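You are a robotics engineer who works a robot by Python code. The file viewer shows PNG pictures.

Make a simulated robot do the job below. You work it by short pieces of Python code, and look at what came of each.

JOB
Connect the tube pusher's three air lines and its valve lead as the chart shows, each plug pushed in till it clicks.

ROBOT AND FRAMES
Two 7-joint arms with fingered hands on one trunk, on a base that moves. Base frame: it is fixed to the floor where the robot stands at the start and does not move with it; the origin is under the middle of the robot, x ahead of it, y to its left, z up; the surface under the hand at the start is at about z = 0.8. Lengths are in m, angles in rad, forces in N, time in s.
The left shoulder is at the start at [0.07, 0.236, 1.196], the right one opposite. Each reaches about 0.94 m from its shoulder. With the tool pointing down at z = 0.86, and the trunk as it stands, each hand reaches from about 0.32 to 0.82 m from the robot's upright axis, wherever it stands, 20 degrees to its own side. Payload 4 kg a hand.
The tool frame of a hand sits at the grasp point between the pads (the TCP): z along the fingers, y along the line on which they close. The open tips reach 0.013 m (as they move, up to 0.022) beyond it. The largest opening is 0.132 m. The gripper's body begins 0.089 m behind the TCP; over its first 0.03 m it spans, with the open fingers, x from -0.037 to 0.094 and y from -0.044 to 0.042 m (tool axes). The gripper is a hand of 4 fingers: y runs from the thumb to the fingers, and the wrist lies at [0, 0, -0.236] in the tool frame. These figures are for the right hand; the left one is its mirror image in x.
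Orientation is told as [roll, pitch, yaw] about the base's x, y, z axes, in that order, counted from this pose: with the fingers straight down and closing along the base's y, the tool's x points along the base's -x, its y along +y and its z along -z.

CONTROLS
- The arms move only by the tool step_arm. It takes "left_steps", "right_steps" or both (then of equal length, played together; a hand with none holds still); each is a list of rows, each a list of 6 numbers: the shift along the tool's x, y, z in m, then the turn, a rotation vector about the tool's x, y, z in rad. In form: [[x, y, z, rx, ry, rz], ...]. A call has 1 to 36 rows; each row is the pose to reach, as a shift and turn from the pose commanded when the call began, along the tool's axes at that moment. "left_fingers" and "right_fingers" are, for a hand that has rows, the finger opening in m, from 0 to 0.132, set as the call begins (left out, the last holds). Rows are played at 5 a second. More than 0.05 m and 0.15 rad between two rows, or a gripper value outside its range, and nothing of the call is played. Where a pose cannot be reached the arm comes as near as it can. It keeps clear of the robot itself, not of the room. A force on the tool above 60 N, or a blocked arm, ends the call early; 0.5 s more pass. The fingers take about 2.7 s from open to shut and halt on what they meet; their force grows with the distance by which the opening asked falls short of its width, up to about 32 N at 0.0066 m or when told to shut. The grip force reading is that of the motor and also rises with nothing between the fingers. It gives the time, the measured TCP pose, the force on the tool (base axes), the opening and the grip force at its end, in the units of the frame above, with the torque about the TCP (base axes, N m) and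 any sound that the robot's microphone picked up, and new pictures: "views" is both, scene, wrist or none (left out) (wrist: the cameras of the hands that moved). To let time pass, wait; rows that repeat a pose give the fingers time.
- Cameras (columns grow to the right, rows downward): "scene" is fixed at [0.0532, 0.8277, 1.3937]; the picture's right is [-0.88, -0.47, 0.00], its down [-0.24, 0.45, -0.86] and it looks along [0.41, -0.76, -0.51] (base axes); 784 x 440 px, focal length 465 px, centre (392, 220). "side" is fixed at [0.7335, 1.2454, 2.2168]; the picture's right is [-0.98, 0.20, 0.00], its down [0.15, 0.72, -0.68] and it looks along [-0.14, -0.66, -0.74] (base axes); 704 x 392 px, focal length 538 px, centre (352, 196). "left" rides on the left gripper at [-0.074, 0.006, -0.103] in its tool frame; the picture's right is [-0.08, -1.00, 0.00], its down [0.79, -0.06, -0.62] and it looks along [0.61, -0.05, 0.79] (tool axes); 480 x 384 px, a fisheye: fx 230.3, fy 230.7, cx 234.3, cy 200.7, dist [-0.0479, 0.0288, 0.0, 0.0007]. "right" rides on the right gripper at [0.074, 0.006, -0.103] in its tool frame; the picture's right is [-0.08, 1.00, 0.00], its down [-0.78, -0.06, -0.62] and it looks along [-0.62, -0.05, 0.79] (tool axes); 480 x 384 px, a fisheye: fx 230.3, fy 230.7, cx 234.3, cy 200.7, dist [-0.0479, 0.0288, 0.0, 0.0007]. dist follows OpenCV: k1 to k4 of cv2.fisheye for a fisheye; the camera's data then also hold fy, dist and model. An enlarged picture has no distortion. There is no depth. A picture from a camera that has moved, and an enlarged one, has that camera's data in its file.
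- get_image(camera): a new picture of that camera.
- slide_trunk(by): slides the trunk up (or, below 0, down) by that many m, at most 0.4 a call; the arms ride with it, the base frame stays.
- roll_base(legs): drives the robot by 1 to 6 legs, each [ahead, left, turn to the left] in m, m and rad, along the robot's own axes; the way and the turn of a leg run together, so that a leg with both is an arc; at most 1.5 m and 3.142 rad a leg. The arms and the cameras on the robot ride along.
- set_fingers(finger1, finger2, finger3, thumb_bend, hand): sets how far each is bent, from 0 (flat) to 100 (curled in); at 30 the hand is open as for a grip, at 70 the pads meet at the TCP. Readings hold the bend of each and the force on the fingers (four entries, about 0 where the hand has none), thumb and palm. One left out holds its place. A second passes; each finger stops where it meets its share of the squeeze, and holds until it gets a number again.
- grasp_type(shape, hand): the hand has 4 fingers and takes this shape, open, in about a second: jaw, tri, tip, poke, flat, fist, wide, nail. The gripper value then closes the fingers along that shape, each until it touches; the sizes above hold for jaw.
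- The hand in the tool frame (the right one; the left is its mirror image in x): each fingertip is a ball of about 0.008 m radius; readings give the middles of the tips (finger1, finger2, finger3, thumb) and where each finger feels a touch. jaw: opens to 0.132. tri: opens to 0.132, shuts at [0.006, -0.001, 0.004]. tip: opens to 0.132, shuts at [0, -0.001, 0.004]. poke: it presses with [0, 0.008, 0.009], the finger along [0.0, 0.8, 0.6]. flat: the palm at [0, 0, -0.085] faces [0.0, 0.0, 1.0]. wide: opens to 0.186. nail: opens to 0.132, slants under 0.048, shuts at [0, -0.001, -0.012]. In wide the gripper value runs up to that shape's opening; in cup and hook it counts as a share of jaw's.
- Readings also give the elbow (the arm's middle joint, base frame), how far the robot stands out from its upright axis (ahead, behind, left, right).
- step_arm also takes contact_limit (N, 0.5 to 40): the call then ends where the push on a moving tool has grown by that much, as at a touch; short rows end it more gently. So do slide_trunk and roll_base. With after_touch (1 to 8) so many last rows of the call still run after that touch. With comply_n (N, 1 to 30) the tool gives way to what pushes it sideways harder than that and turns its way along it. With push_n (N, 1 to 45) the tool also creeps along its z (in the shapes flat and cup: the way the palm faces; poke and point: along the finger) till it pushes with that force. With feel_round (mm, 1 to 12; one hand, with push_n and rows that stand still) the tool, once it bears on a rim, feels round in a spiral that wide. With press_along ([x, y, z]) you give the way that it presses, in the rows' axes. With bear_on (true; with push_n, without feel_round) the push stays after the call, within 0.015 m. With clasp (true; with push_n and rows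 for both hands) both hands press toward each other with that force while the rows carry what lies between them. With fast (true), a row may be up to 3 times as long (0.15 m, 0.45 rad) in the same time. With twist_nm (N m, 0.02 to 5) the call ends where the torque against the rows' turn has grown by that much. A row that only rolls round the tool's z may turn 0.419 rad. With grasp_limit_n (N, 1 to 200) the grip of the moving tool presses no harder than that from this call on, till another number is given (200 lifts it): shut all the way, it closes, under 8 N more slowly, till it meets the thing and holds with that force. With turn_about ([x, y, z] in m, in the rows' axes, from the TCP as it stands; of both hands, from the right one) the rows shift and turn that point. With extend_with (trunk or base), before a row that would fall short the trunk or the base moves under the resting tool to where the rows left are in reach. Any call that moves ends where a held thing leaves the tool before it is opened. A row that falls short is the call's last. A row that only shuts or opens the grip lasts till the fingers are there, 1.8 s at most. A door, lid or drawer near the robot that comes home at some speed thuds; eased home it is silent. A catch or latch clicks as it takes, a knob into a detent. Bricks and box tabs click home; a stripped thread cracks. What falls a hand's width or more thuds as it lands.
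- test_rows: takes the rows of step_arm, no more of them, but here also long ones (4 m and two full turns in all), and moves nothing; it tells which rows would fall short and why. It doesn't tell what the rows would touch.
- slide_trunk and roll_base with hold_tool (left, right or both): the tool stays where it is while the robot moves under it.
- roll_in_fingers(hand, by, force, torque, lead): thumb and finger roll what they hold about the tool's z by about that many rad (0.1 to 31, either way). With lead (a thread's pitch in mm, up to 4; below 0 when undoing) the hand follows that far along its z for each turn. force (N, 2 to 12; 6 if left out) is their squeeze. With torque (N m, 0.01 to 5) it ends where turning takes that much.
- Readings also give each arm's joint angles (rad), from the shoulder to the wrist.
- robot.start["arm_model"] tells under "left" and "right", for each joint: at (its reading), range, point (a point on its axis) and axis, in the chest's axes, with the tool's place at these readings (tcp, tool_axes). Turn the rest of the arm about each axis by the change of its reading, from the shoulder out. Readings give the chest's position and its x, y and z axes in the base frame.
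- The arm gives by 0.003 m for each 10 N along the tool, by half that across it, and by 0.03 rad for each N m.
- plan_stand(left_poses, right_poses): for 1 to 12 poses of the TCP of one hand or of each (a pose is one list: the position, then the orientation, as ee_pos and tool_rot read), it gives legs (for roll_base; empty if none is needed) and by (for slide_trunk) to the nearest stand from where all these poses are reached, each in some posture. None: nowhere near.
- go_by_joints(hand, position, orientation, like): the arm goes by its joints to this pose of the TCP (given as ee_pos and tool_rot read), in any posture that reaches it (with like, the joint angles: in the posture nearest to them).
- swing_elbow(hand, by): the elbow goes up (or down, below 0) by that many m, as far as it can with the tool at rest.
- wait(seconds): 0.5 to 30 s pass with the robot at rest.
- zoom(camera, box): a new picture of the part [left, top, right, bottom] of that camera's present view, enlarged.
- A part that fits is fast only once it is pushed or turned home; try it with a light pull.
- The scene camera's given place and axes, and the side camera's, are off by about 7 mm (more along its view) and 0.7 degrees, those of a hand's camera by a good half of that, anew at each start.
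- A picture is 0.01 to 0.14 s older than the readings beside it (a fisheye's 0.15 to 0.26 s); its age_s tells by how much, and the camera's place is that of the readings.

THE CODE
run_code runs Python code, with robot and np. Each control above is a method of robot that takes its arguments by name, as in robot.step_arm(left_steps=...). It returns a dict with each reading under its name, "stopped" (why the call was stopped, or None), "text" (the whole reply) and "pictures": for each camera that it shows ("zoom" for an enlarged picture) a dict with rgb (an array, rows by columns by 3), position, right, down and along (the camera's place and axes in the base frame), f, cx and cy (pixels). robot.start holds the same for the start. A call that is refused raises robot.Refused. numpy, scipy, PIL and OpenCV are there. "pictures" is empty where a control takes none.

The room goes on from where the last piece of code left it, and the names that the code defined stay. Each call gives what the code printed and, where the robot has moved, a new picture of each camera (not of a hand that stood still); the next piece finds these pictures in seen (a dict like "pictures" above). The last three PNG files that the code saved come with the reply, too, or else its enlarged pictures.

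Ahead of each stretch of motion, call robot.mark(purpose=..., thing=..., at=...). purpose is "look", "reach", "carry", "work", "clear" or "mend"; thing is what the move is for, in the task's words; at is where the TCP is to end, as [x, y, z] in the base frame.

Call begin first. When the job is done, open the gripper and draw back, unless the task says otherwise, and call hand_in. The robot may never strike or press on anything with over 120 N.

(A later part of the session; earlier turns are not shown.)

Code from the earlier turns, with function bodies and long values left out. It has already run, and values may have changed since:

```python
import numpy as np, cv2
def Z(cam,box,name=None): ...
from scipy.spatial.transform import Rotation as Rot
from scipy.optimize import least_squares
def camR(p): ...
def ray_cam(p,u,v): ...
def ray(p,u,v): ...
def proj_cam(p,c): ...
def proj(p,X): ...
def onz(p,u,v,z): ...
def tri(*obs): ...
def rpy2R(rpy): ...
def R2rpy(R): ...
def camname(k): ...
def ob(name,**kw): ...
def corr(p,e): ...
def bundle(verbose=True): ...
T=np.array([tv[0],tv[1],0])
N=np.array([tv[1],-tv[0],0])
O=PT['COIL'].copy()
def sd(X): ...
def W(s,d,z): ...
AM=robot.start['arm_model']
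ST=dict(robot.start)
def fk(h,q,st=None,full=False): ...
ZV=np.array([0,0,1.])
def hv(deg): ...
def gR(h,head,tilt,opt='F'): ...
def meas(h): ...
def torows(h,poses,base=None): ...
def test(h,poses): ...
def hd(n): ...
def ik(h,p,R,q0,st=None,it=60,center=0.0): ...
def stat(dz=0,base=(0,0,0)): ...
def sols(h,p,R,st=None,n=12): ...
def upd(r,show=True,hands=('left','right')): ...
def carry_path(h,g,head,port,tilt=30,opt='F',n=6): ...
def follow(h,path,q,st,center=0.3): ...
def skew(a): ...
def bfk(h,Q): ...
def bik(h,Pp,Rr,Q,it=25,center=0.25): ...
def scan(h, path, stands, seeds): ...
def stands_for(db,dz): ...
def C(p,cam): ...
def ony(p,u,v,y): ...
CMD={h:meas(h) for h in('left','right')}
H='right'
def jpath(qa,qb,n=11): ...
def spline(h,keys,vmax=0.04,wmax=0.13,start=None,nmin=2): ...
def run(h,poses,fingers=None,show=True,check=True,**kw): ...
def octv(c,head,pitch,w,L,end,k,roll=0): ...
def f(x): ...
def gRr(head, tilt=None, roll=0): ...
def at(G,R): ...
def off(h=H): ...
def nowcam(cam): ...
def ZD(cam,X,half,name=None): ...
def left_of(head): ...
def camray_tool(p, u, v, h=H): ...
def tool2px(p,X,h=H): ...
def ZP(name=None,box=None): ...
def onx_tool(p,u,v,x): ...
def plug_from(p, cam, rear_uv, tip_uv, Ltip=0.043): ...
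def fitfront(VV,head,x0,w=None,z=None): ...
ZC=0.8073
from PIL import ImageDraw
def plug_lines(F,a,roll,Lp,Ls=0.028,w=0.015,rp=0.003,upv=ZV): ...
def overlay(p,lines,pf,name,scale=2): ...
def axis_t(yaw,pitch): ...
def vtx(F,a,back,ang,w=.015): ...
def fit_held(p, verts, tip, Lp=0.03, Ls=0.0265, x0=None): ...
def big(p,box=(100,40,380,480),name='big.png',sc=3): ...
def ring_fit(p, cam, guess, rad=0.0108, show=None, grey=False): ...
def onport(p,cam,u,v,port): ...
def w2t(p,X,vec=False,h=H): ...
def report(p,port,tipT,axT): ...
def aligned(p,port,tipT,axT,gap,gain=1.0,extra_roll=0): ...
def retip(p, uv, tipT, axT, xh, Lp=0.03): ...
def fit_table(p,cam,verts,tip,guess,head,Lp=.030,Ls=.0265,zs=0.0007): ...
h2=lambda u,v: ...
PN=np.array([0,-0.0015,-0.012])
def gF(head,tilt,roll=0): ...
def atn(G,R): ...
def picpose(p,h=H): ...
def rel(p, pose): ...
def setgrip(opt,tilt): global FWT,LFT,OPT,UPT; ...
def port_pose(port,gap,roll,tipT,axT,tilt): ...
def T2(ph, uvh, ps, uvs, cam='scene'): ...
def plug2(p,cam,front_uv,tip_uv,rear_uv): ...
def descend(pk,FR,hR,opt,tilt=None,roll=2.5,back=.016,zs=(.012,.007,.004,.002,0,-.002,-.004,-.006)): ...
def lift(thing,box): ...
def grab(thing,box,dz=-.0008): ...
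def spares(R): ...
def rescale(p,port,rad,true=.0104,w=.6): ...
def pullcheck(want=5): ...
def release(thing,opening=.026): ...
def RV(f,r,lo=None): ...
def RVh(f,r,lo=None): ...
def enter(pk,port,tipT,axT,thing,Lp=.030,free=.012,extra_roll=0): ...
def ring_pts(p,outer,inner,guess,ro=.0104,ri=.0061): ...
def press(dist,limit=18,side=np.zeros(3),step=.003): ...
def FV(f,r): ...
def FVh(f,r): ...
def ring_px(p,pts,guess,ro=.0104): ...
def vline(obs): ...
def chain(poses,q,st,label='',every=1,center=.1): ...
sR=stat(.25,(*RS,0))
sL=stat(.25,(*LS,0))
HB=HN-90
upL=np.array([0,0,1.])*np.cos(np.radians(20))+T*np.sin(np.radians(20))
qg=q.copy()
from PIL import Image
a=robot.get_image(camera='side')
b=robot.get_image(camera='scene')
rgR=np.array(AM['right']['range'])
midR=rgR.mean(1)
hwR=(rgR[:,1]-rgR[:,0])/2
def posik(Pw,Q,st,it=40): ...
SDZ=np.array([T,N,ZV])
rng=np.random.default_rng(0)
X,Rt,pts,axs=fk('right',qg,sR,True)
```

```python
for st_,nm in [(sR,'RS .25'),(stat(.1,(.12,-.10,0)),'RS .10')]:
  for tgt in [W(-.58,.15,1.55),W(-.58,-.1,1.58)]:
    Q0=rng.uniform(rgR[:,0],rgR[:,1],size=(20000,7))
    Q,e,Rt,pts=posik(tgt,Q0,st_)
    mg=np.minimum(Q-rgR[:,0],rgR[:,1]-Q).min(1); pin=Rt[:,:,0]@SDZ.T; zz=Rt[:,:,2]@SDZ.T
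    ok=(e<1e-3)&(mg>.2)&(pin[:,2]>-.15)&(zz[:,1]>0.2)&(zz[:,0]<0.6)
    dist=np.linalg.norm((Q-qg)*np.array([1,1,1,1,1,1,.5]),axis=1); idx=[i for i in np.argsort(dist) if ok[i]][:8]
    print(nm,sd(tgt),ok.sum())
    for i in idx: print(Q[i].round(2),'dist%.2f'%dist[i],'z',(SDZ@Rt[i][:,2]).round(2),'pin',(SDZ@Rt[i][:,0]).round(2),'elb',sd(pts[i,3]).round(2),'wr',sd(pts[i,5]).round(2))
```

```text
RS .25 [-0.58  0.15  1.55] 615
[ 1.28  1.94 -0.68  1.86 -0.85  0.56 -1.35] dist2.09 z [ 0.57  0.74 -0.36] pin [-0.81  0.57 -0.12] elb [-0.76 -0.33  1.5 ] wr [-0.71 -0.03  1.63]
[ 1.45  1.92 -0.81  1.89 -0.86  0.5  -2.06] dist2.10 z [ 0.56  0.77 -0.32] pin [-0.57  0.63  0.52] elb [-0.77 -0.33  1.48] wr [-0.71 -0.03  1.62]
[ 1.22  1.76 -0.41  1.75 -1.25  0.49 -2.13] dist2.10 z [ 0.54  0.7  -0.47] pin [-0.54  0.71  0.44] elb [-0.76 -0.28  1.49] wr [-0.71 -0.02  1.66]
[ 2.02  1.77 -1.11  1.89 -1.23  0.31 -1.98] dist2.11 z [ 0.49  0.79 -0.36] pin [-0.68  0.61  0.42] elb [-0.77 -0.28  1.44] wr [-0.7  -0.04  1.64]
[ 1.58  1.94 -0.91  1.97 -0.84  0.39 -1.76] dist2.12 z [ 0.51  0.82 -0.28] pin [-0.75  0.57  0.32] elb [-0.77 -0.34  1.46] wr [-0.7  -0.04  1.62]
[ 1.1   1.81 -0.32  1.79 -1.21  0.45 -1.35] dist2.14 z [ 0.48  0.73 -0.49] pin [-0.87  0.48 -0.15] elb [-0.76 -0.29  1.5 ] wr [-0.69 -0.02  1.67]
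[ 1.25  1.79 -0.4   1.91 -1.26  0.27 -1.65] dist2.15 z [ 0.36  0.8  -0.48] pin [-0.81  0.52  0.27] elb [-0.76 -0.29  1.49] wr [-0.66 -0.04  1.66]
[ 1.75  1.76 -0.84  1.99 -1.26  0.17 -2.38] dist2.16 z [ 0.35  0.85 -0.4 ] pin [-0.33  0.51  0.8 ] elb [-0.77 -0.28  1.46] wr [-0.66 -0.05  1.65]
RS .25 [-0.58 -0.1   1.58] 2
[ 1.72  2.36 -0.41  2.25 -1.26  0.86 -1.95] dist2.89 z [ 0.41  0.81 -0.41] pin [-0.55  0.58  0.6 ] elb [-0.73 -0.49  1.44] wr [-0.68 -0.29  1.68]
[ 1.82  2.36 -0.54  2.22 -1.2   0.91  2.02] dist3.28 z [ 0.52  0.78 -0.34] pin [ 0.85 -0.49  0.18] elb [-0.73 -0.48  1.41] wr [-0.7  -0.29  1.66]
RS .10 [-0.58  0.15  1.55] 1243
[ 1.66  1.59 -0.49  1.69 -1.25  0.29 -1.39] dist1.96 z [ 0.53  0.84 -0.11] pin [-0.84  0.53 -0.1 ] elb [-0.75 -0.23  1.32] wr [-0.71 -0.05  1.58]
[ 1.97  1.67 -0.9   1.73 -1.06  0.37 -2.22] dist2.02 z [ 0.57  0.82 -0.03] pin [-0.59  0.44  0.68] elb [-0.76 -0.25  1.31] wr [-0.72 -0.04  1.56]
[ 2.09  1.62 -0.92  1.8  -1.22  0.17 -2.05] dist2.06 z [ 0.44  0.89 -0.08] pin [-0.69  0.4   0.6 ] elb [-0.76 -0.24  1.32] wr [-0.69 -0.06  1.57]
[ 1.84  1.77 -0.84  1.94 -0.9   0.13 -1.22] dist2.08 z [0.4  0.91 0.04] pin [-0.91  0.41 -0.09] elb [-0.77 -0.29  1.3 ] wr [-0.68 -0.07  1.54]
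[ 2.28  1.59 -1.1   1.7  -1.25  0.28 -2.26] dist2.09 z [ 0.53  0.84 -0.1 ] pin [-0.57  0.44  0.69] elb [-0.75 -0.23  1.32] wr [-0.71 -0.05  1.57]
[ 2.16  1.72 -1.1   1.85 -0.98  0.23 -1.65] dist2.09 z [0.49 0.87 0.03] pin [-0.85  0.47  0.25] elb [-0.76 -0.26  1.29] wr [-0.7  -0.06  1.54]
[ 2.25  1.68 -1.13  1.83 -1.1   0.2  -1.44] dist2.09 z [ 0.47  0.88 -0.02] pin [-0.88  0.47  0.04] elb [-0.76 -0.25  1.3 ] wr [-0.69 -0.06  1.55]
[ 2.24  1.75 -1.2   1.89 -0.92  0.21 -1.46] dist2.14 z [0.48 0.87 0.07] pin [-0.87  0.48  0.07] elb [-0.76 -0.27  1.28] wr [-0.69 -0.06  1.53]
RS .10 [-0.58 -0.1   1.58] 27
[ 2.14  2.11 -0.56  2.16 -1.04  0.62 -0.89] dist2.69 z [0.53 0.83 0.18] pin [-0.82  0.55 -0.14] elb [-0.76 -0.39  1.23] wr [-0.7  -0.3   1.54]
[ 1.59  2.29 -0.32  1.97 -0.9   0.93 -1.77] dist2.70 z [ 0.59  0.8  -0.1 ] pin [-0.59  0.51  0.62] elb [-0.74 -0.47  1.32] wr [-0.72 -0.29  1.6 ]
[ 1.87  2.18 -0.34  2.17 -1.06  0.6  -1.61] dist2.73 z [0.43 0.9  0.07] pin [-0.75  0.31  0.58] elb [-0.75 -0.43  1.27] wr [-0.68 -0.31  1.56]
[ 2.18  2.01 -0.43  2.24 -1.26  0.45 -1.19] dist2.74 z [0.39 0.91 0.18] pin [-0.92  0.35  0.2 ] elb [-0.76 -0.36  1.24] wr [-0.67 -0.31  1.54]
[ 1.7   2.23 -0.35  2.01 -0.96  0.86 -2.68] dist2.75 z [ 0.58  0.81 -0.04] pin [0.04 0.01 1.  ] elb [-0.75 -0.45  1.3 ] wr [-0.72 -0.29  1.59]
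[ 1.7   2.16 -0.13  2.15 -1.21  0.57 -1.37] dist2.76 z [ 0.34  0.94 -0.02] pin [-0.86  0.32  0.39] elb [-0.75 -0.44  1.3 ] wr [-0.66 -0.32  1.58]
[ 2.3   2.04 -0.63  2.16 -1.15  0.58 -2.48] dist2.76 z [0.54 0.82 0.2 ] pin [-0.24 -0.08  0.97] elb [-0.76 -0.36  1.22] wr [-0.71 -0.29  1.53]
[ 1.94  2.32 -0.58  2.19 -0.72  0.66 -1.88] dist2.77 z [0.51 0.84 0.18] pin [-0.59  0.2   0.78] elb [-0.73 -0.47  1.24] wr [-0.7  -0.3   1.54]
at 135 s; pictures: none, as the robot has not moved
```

```python
def opt_traj(Ps,st,Q0,Rfix,pinpref,wpin=.6,wsm=1.0,wlim=.5,zpref=None,wz=0):
    K=len(Ps); Cc=np.array(st['chest axes']).T; cp=np.array(st['chest position'])
    def res(x):
        Q=x.reshape(K,7); X,Rt,pts,axs=bfk('right',Q); X=X@Cc.T+cp; Rt=Cc@Rt
        r=[(30*(X+Rt@PN-Ps)).ravel(), (wsm*np.diff(Q,axis=0)*np.array([1,1,1,1,1,1,.6])).ravel(), (wlim*((Q-midR)/hwR)**6).ravel()]
        for k,R in Rfix.items(): r.append(10*Rot.from_matrix(Rt[k]@R.T).as_rotvec())
        r.append((wpin*(Rt[:,:,0]@SDZ.T-pinpref)).ravel())
        if zpref is not None: r.append((wz*(Rt[:,:,2]@SDZ.T-zpref)).ravel())
        return np.concatenate(r)
    s=least_squares(res,np.array(Q0).ravel(),bounds=(np.tile(rgR[:,0],K),np.tile(rgR[:,1],K)),max_nfev=80)
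    Q=s.x.reshape(K,7); out=[]
    for k in range(K):
        X,Rt,pts,axs=fk('right',Q[k],st,True); out.append((X,Rt))
        print(sd(X+Rt@PN).round(2),Q[k].round(2),'m%.2f'%np.minimum(Q[k]-rgR[:,0],rgR[:,1]-Q[k]).min(),'z',(SDZ@Rt[:,2]).round(2),'pin',(SDZ@Rt[:,0]).round(2),'elb',sd(pts[3]).round(2),'wr',sd(pts[5]).round(2))
    return Q,out
def nrm(v): v=np.array(v,float); return v/np.linalg.norm(v,axis=-1,keepdims=True)
Rg0=gF(HB,-6,1)
Pl=np.array([W(-.46,.186,.811),W(-.47,.186,.93),W(-.52,.186,1.07),W(-.56,.19,1.22),W(-.575,.195,1.37),W(-.58,.195,1.52),W(-.58,.17,1.65),W(-.56,.04,1.68)])
pp=nrm([[-1,0,-.1],[-1,0,-.1],[-1,0,.05],[-1,.1,.2],[-1,.2,.4],[-1,.3,.7],[-1,.4,.9],[-1,.6,.9]])
qh=np.array([1.45,1.92,-.81,1.89,-.86,.5,-2.06])
Ql,PL=opt_traj(Pl,sR,[qg+(qh-qg)*u for u in np.linspace(0,1,8)],{0:Rg0,1:Rg0},pp)
print('rightwards')
Pr=np.array([W(-.135,-.152,1.68),W(.05,-.21,1.64),W(.22,-.24,1.55),W(.12,-.24,1.42),W(0,-.24,1.28),W(-.12,-.24,1.14),W(-.24,-.24,1.0),W(-.35,-.24,.89),W(-.42,-.24,.811)])
pp=nrm([[-1,.6,.9],[-.6,.8,.9],[-.4,.9,.9],[-.6,.8,.8],[-.8,.6,.6],[-1,.4,.4],[-1,.2,.2],[-1,0,0],[-1,0,0]])
qe=ik(H,*atn(Pr[-1],Rg0),qg,sL,center=.1)[0]
Qr,PR=opt_traj(Pr,sL,[Ql[-1]+(qe-Ql[-1])*u for u in np.linspace(0,1,9)],{0:PL[-1][1],8:Rg0},pp,wpin=.4)
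```

```text
[-0.46  0.18  0.81] [ 0.98  0.67 -1.61  0.77 -0.92  0.07 -1.21] m0.54 z [ 0.1  -0.01 -0.99] pin [-0.99 -0.   -0.1 ] elb [-0.54 -0.04  1.28] wr [-0.48  0.18  1.04]
[-0.47  0.19  0.93] [ 1.14  0.9  -1.56  1.15 -1.13 -0.01 -1.09] m0.34 z [ 0.11 -0.01 -0.99] pin [-0.99 -0.   -0.11] elb [-0.61 -0.05  1.34] wr [-0.49  0.19  1.15]
[-0.52  0.19  1.07] [ 1.26  1.26 -1.43  1.54 -1.18  0.01 -1.17] m0.29 z [ 0.2   0.16 -0.97] pin [-0.97  0.13 -0.18] elb [-0.7  -0.12  1.41] wr [-0.57  0.15  1.29]
[-0.56  0.19  1.22] [ 1.39  1.55 -1.27  1.82 -1.17  0.   -1.33] m0.29 z [ 0.23  0.44 -0.87] pin [-0.94  0.31 -0.09] elb [-0.75 -0.2   1.45] wr [-0.61  0.09  1.41]
[-0.58  0.2   1.37] [ 1.53  1.71 -1.11  1.98 -1.12 -0.01 -1.54] m0.35 z [ 0.25  0.71 -0.66] pin [-0.88  0.44  0.15] elb [-0.76 -0.26  1.46] wr [-0.63  0.04  1.52]
[-0.58  0.2   1.52] [ 1.65  1.76 -0.97  2.   -1.03  0.   -1.75] m0.44 z [ 0.28  0.89 -0.37] pin [-0.81  0.42  0.4 ] elb [-0.76 -0.28  1.46] wr [-0.64 -0.    1.6 ]
[-0.58  0.17  1.65] [ 1.76  1.76 -0.85  1.96 -0.95  0.05 -1.85] m0.52 z [ 0.34  0.93 -0.08] pin [-0.79  0.34  0.52] elb [-0.77 -0.28  1.46] wr [-0.66 -0.04  1.67]
[-0.56  0.04  1.68] [ 1.9   1.94 -0.71  2.17 -1.01  0.27 -1.82] m0.34 z [ 0.43  0.9  -0.02] pin [-0.69  0.34  0.64] elb [-0.77 -0.35  1.43] wr [-0.66 -0.16  1.68]
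rightwards
[-0.14 -0.15  1.68] [ 1.73  2.04 -0.65  2.18 -0.86  0.31 -1.78] m0.33 z [ 0.43  0.9  -0.02] pin [-0.69  0.34  0.64] elb [-0.34 -0.57  1.45] wr [-0.23 -0.35  1.68]
[ 0.05 -0.21  1.64] [ 1.73  1.79 -0.64  2.31 -0.77  0.59 -1.78] m0.20 z [ 0.84  0.51 -0.18] pin [-0.24  0.66  0.72] elb [-0.34 -0.49  1.46] wr [-0.14 -0.32  1.68]
[ 0.22 -0.24  1.55] [ 1.55  1.35 -0.8   2.33 -0.64  0.6  -1.82] m0.18 z [ 0.95 -0.04 -0.3 ] pin [0.21 0.8  0.57] elb [-0.29 -0.34  1.46] wr [ 0.   -0.23  1.62]
[ 0.12 -0.24  1.42] [ 1.38  1.65 -0.9   2.36 -0.77  0.84 -1.84] m0.15 z [ 0.85 -0.1  -0.51] pin [0.22 0.96 0.17] elb [-0.33 -0.43  1.46] wr [-0.07 -0.21  1.53]
[ 0.   -0.24  1.28] [ 1.11  1.89 -1.08  2.26 -0.9   0.84 -1.8 ] m0.25 z [ 0.76 -0.11 -0.64] pin [-0.18  0.91 -0.36] elb [-0.34 -0.5   1.5 ] wr [-0.17 -0.21  1.42]
[-0.12 -0.24  1.14] [ 0.85  1.89 -1.27  2.   -0.91  0.71 -1.71] m0.52 z [ 0.64 -0.09 -0.76] pin [-0.6   0.56 -0.57] elb [-0.34 -0.48  1.51] wr [-0.26 -0.22  1.31]
[-0.24 -0.24  1.  ] [ 0.65  1.71 -1.41  1.61 -0.81  0.58 -1.63] m0.66 z [ 0.47 -0.09 -0.88] pin [-0.85  0.24 -0.47] elb [-0.33 -0.43  1.46] wr [-0.35 -0.22  1.2 ]
[-0.35 -0.24  0.89] [ 0.52  1.49 -1.48  1.2  -0.66  0.51 -1.57] m0.80 z [ 0.26 -0.05 -0.96] pin [-0.96  0.06 -0.26] elb [-0.32 -0.4   1.4 ] wr [-0.41 -0.23  1.11]
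[-0.42 -0.24  0.81] [ 0.42  1.27 -1.52  0.83 -0.52  0.49 -1.54] m0.79 z [ 0.1  -0.01 -1.  ] pin [-1.  -0.  -0.1] elb [-0.29 -0.38  1.33] wr [-0.44 -0.24  1.04]
at 135 s; pictures: none, as the robot has not moved
```

```python
pa=a['pictures']['side']; pb=b['pictures']['scene']
im=Image.fromarray(pa['rgb']).resize((1408,784),Image.LANCZOS); dr=ImageDraw.Draw(im)
ca=C(pa,'side')
for x_,col in [(0,'red'),(-.05,'yellow'),(.05,'cyan')]:
    for y_ in(.07,-.07):
        u=[tuple(2*np.array(proj(ca,np.array([.043+x_,.36+y_,z_])))) for z_ in(.3,.8)]; dr.line(u,fill=col)
im.crop((800,250,1408,784)).resize((1216,1068)).save('side.png')
im=Image.fromarray(pb['rgb']).resize((1568,880),Image.LANCZOS); dr=ImageDraw.Draw(im); cb=C(pb,'scene')
for x_,col in [(0,'red'),(-.05,'yellow'),(.05,'cyan')]:
    for y_ in(.07,-.07):
        u=[tuple(2*np.array(proj(cb,np.array([.043+x_,.36+y_,z_])))) for z_ in(.6,1.0)]; dr.line(u,fill=col)
im.save('scene.png')
```

```text
at 135 s; pictures: side.png, scene.png
```

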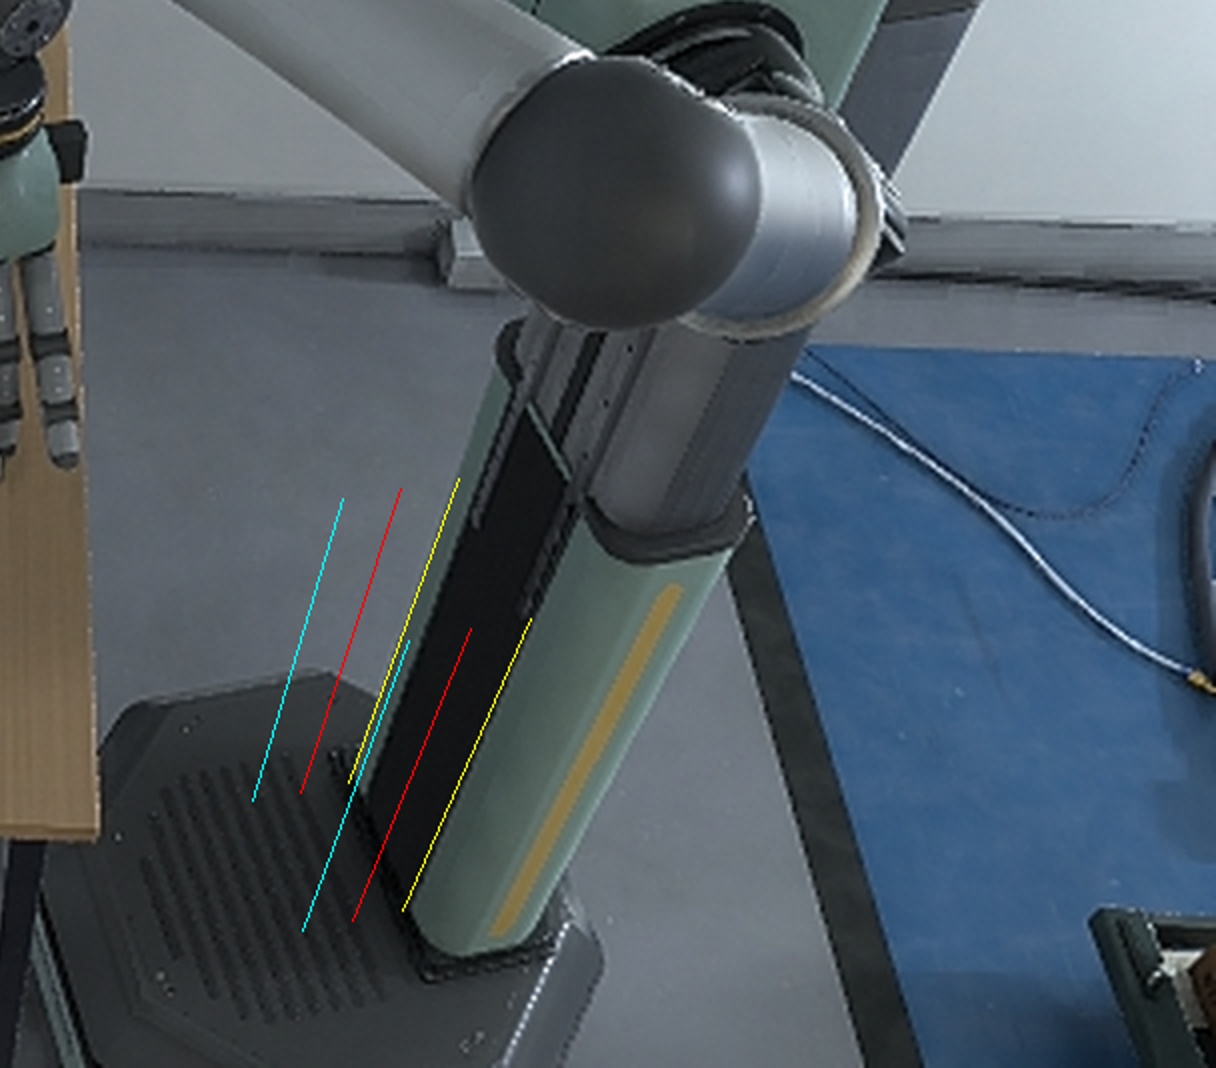

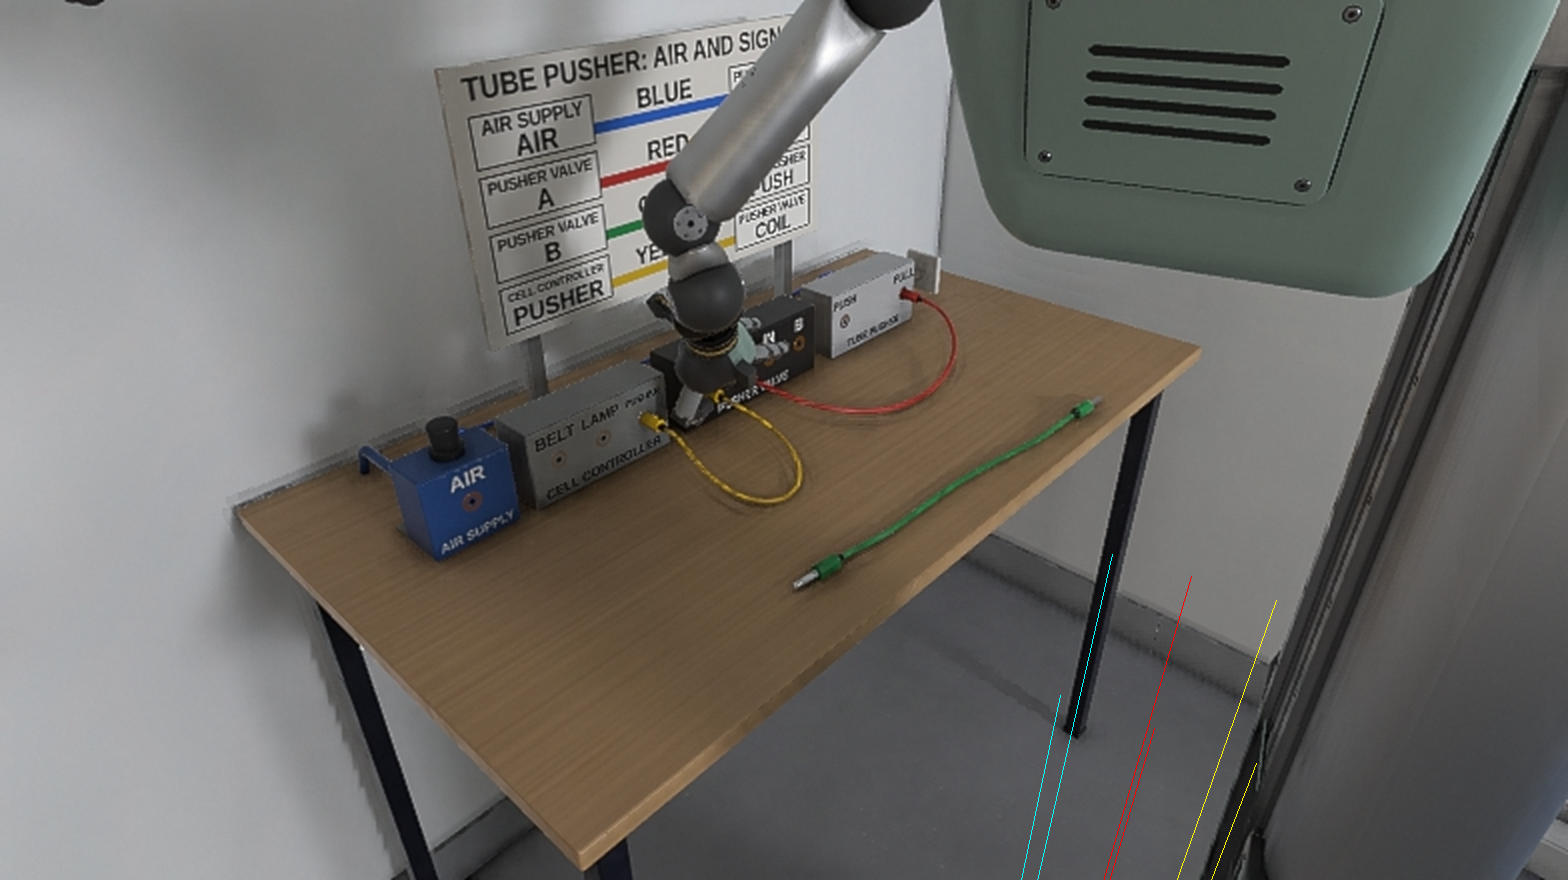

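```python
p,R=CMD[H]
park=atn(W(-.06,-.2,1.0),gF(HB,0,0))
pth=spline(H,[(p+.028*upL-.008*N,R),atn(W(-.01,-.12,.94),gF(-45,14,14)),park],vmax=.035,wmax=.12)
print(len(pth)); 
for x in pth[:5]: print(sd(x[0]).round(3))
robot.mark(purpose='clear',thing='yellow valve lead, COIL plug',at=list(map(float,park[0])))
r=run(H,pth)
```

```text
16
[ 0.002 -0.02   0.862]
[ 0.004 -0.029  0.88 ]
[ 0.002 -0.046  0.895]
[-0.003 -0.069  0.907]
[-0.008 -0.092  0.916]
t 139.7 stopped: None
right pos [0.3998, -0.0157, 0.9858] sd [-0.057 -0.204  0.986] rot [-0.002, 0.006, 1.311] F [0.1, 0.1, -0.1] M [0.02, 0.01, 0.01] open 0.0227 grip 0.1
   q [1.388, 1.314, -1.88, 2.114, -1.173, -0.291, -0.564] ff [0.0, 0.1, 0.0, 0.1, 0.0, 0.1]
   tips [[0.0231, 0.1033, -0.0132], [0.0001, 0.019, -0.0107], [-0.0226, 0.0995, -0.0084], [0.0001, -0.0206, -0.0118]] ["right joints allow a turn about the tool's z of: [3.491, -2.443]"]
   err [-1.75  3.27 -2.2 ] [-0.006 -0.    -0.001]
at 140 s; pictures: scene, right, side
```

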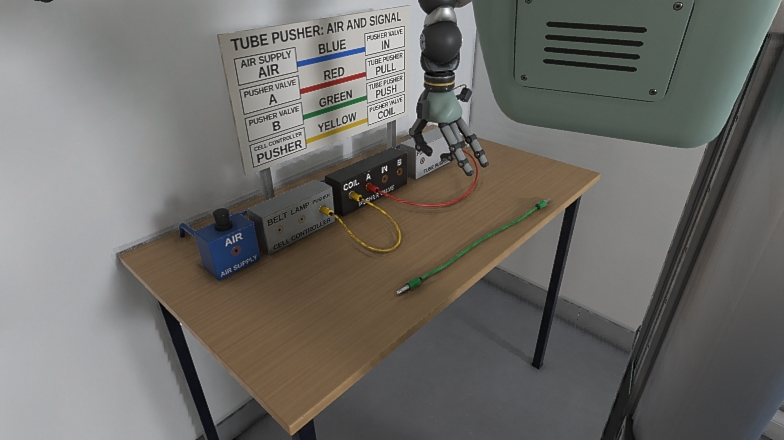

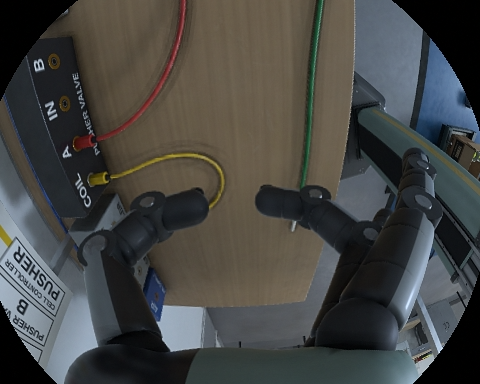

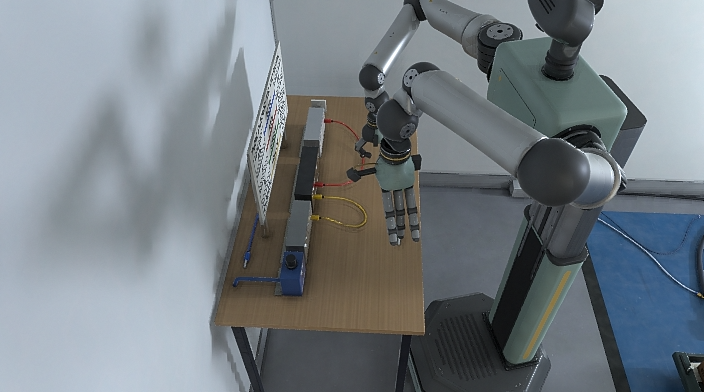

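```python
print({k:v for k,v in ST.items() if 'elbow' in k or 'robot' in k or 'stands' in k or 'trunk' in k})
for h in('left','right'):
    X,Rt,pts,axs=fk(h,ST[h+'_joint angles'],None,True)
    print(h,[ (sd(x+np.array([.077,-.46,0]))).round(2) for x in list(pts[[3,4,5]])+[X]])
```

```text
{'left_elbow': [0.3284, 0.7559, 1.6613], 'right_elbow': [0.2236, -0.2033, 1.4154], 'trunk travel left (down, up)': [-0.924, 0.016], 'robot x, y, heading': [0.0433, 0.3646, -0.005], 'stands out': [0.56, 0.288, 0.469, 0.64]}
left [array([ 0.24, -0.28,  1.66]), array([ 0.03, -0.1 ,  1.66]), array([ 0.05, -0.05,  1.6 ]), array([ 0.05, -0.05,  1.36])]
right [array([-0.71, -0.13,  1.41]), array([-0.49,  0.  ,  1.3 ]), array([-0.48, -0.02,  1.23]), array([-0.48, -0.02,  0.99])]
at 140 s; pictures: none, as the robot has not moved
```

```python
def legto(x,y,hd=0):
    bx,by,bh=ST['robot x, y, heading']; c,s=np.cos(bh),np.sin(bh); dx,dy=x-bx,y-by
    return [float(c*dx+s*dy),float(-s*dx+c*dy),float(hd-bh)]
leg=legto(.12,-.10); print(leg)
robot.mark(purpose='reach',thing='blue air line, right plug behind the chart',at=list(map(float,atn(W(-.46,.186,.811),Rg0)[0])))
r=robot.roll_base(legs=[leg]); upd(r); print(r['robot x, y, heading']); CMD[H]=meas(H)
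```

```text
[0.07902203157284282, -0.4642106941100136, 0.005]
t 142.9 stopped: None
left pos [0.5785, 0.0351, 1.3576] sd [ 0.038 -0.044  1.358] rot [0.0, 0.002, 0.009] F [-0.6, -0.4, -0.1] M [-0.05, 0.01, 0.01] open 0.1316 grip 0.0
   q [2.386, 0.569, -1.909, 1.939, -1.459, 0.674, -1.85] ff [0.0, 0.0, 0.0, 0.0, 0.0, 0.0]
right pos [0.4836, -0.495, 0.987] sd [-0.499 -0.     0.987] rot [-0.004, 0.009, 1.322] F [-0.2, 0.0, 0.4] M [-0.05, 0.01, 0.03] open 0.0227 grip 0.0
   q [1.388, 1.312, -1.878, 2.114, -1.173, -0.291, -0.562] ff [0.0, 0.1, 0.0, 0.1, 0.0, 0.1]
[0.1204, -0.1266, 0.005]
at 143 s; pictures: scene, right, left, side
```

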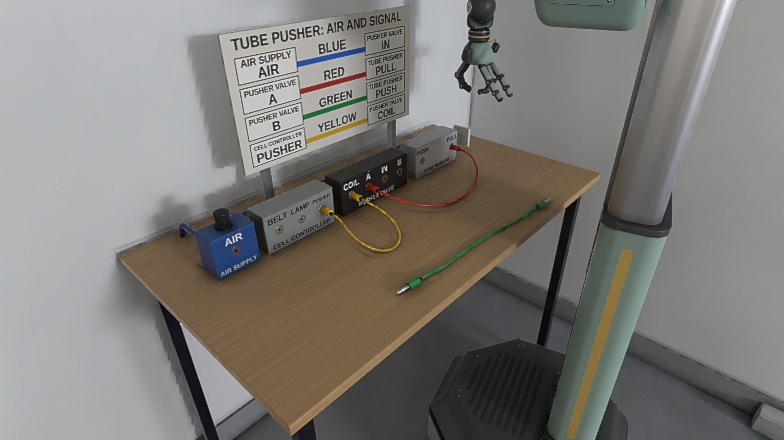

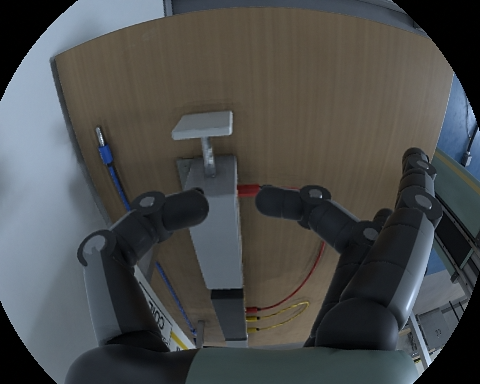

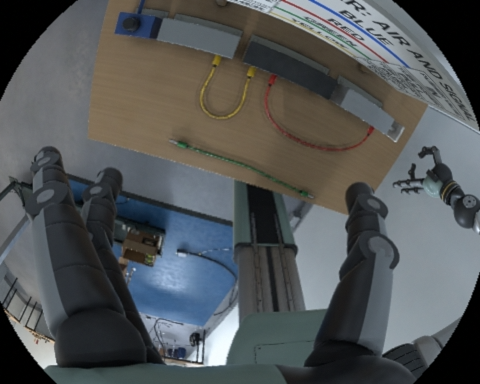

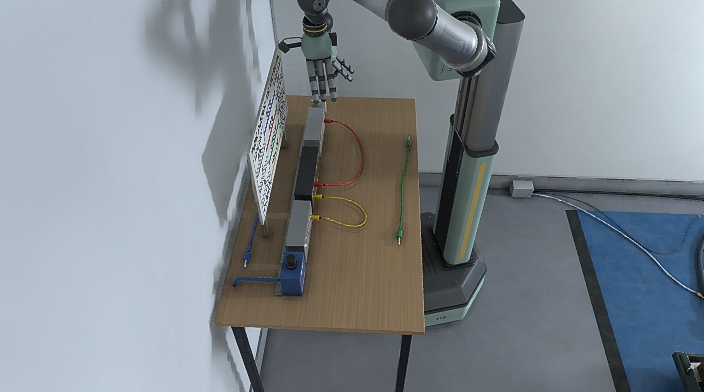

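```python
p1=ZP('bl_a',[30,0,260,230]); print(p1['rgb'].shape)
Image.fromarray(p1['rgb']).resize((p1['rgb'].shape[1]*2,p1['rgb'].shape[0]*2),Image.LANCZOS).save('big.png')
p2=Z('scene',[380,60,540,170],'bl_s'); Image.fromarray(p2['rgb']).resize((p2['rgb'].shape[1]*2,p2['rgb'].shape[0]*2),Image.LANCZOS).save('scene.png')
```

```text
(480, 480, 3)
bl_s 4.00 times; it has an f, cx and cy of its own {'position': array([0.053, 0.828, 1.394]), 'right': array([-0.88 , -0.474,  0.   ]), 'down': array([-0.243,  0.452, -0.858]), 'along': array([ 0.407, -0.756, -0.513]), 'f': 1858.9, 'cx': 120.0, 'cy': 640.0, 'age_s': 0.094}
at 143 s; pictures: big.png, scene.png
```

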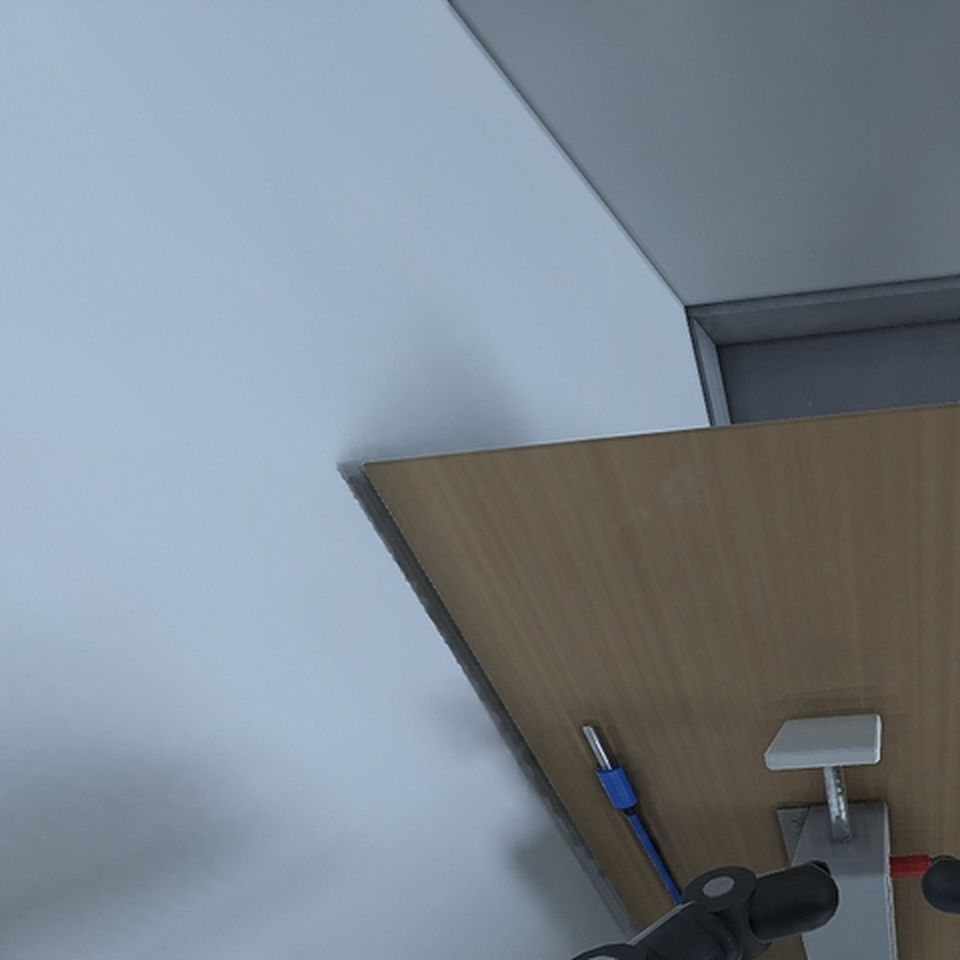

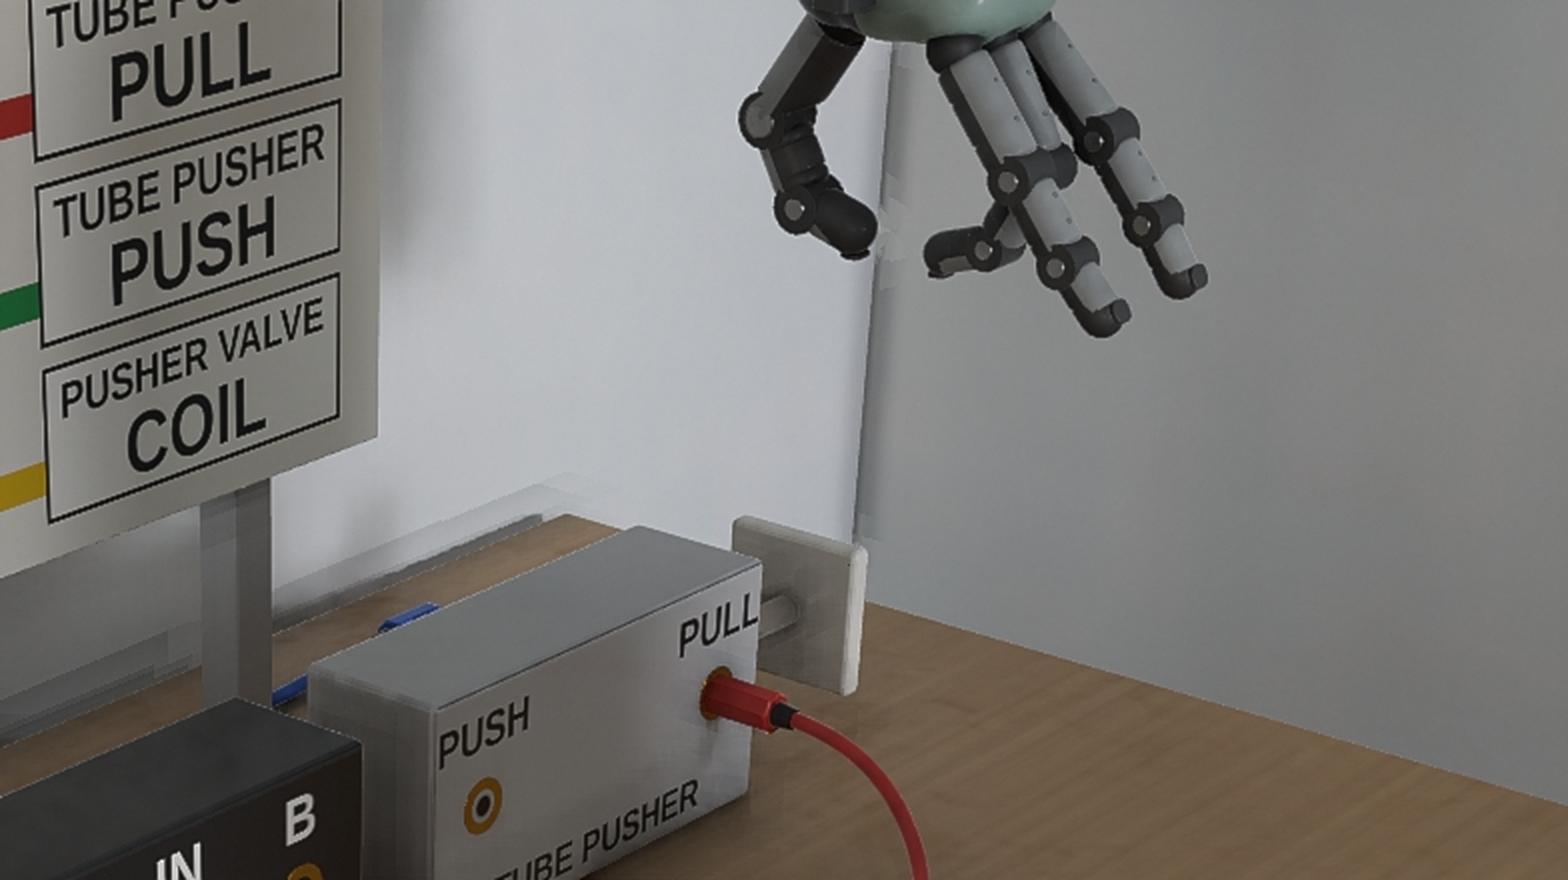

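```python
q=C(p1,'right')
for nm,uv,z in [('table corner',(365,464),.8),('table back edge',(630,915),.8),('table right edge',(958,403),.8),('tip',(587,728),ZC),('front',(610,771),ZC),('rear',(626,805),ZC),('cable',(680,900),.803),('floor corner',(720,346),0),('floor right',(958,322),0),('plate back top',(765,762),.881),('plate front top',(882,758),.881),('flange corner',(779,808),.802)]:
    print(nm,sd(onz(q,uv[0]/2,uv[1]/2,z)).round(4))
# vertical room corner: triangulate with the scene camera
qs=C(p2,'scene')
def vplane(q,u,v):
    o,d=ray(q,u,v); n=np.array([-d[1],d[0]]); n/=np.linalg.norm(n); return n,n@o[:2]
A_=[vplane(q,450/2,0),vplane(q,688/2,305/2),vplane(qs,891/2,100/2),vplane(qs,856/2,535/2)]
xy=np.linalg.lstsq(np.array([a[0] for a in A_]),np.array([a[1] for a in A_]),rcond=None)[0]; print('room corner',sd(np.r_[xy,0]),[round(a[0]@xy-a[1],4) for a in A_])
# thumb knuckle: two views
ph=seen['right']; 
kn,e=tri((C(ph,'right'),96,244),(qs,760/2,120/2)); pp_,RR_=meas(H); print('knuckle tool',RR_.T@(kn-pp_),e)
o,d=ray(qs,739/2,120/2); print('knuckle radius',np.linalg.norm(np.cross(kn-o,d)))
print(ST['right_fingertips'],ST.get('right_bend'),[k for k in ST])
```

```text
table corner [-0.628  0.25   0.8  ]
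table back edge [-0.326  0.251  0.8  ]
table right edge [-0.628 -0.044  0.8  ]
tip [-0.498  0.199  0.807]
front [-0.468  0.198  0.807]
rear [-0.441  0.198  0.807]
cable [-0.344  0.195  0.803]
floor corner [-0.881  0.25   0.   ]
floor right [-0.879 -0.144  0.   ]
plate back top [-0.494  0.062  0.881]
plate front top [-0.492  0.001  0.881]
flange corner [-0.428  0.085  0.802]
room corner [-0.896  0.268  0.   ] [np.float64(-0.0022), np.float64(0.0024), np.float64(-0.0005), np.float64(0.0003)]
knuckle tool [ 0.003 -0.066 -0.043] [0.002 0.002]
knuckle radius 0.00902254694558373
[[0.0231, 0.1033, -0.0132], [0.0001, 0.019, -0.0107], [-0.0226, 0.0995, -0.0084], [0.0001, -0.0206, -0.0118]] [1.0, 69.0, 3.0, 52.0] ['stopped', 'text', 'time', 'left_ee_pos', 'left_tool_rot', 'left_wrist_force', 'left_moment', 'left_opening', 'left_finger_force', 'left_shape', 'left_bend', 'left_finger forces', 'left_fingertips', 'left_joint angles', 'left_elbow', 'right_ee_pos', 'right_tool_rot', 'right_wrist_force', 'right_moment', 'right_opening', 'right_finger_force', 'right_shape', 'right_bend', 'right_finger forces', 'right_fingertips', 'right_joint angles', 'right_elbow', 'trunk travel left (down, up)', 'robot x, y, heading', 'stands out', 'chest position', 'chest axes', 'pictures', 'arm_model', "right joints allow a turn about the tool's z of", 'right_touch', 'stopped in row 3 (right hand)', 'left_mean force', 'right_mean force', 'stopped in row 13 (right hand)', 'stopped in row 8 (right hand)', 'stopped in row 7 (right hand)', 'stopped in row 9 (right hand)', 'heard']
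at 143 s; pictures: none, as the robot has not moved
```

```python
Rb=gF(HB+4,-6,2.5)
hov=atn(W(-.456,.178,.875),Rb)
pth=spline(H,[atn(W(-.48,.12,.975),gF(HB+2,-4,1)),atn(W(-.458,.174,.93),Rb),hov],vmax=.035)
for x in pth: print(sd(x[0]).round(3))
robot.mark(purpose='reach',thing='blue air line, right plug behind the chart',at=list(map(float,hov[0])))
r=run(H,pth,fingers=.050)
p1=ZP('bl_b',[20,100,280,360]); Image.fromarray(p1['rgb']).resize((960,960),Image.LANCZOS).save('big.png')
p2=Z('scene',[370,80,480,142],'bl_s2'); Image.fromarray(p2['rgb']).resize((1568,880),Image.LANCZOS).save('scene.png')
```

```text
[-0.498  0.016  0.987]
[-0.494  0.044  0.983]
[-0.489  0.077  0.976]
[-0.482  0.107  0.967]
[-0.473  0.136  0.955]
[-0.461  0.164  0.933]
[-0.456  0.173  0.907]
[-0.455  0.176  0.88 ]
[-0.455  0.176  0.863]
t 145.8 stopped: None
right pos [0.6658, -0.4995, 0.8634] sd [-0.457  0.177  0.863] rot [0.044, -0.108, 1.376] F [0.4, -0.2, -0.3] M [0.0, 0.02, 0.02] open 0.0496 grip 0.1
   q [1.204, 0.782, -1.868, 1.112, -0.934, 0.112, -0.998] ff [0.0, 0.0, 0.0, 0.0, 0.1, 0.0]
   tips [[0.0231, 0.1033, -0.0132], [-0.0003, 0.0325, -0.0102], [-0.0226, 0.0995, -0.0084], [-0.0002, -0.0351, -0.0113]] ["right joints allow a turn about the tool's z of: [4.538, -2.269]"]
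   err [ 0.65  -2.114  0.257] [ 0.003 -0.001 -0.001]
bl_s2 7.10 times; it has an f, cx and cy of its own {'position': array([0.053, 0.828, 1.394]), 'right': array([-0.88 , -0.474,  0.   ]), 'down': array([-0.243,  0.452, -0.858]), 'along': array([ 0.407, -0.756, -0.513]), 'f': 3298.0, 'cx': 157.8, 'cy': 993.5, 'age_s': 0.067}
at 146 s; pictures: scene, right, side, big.png, scene.png
```

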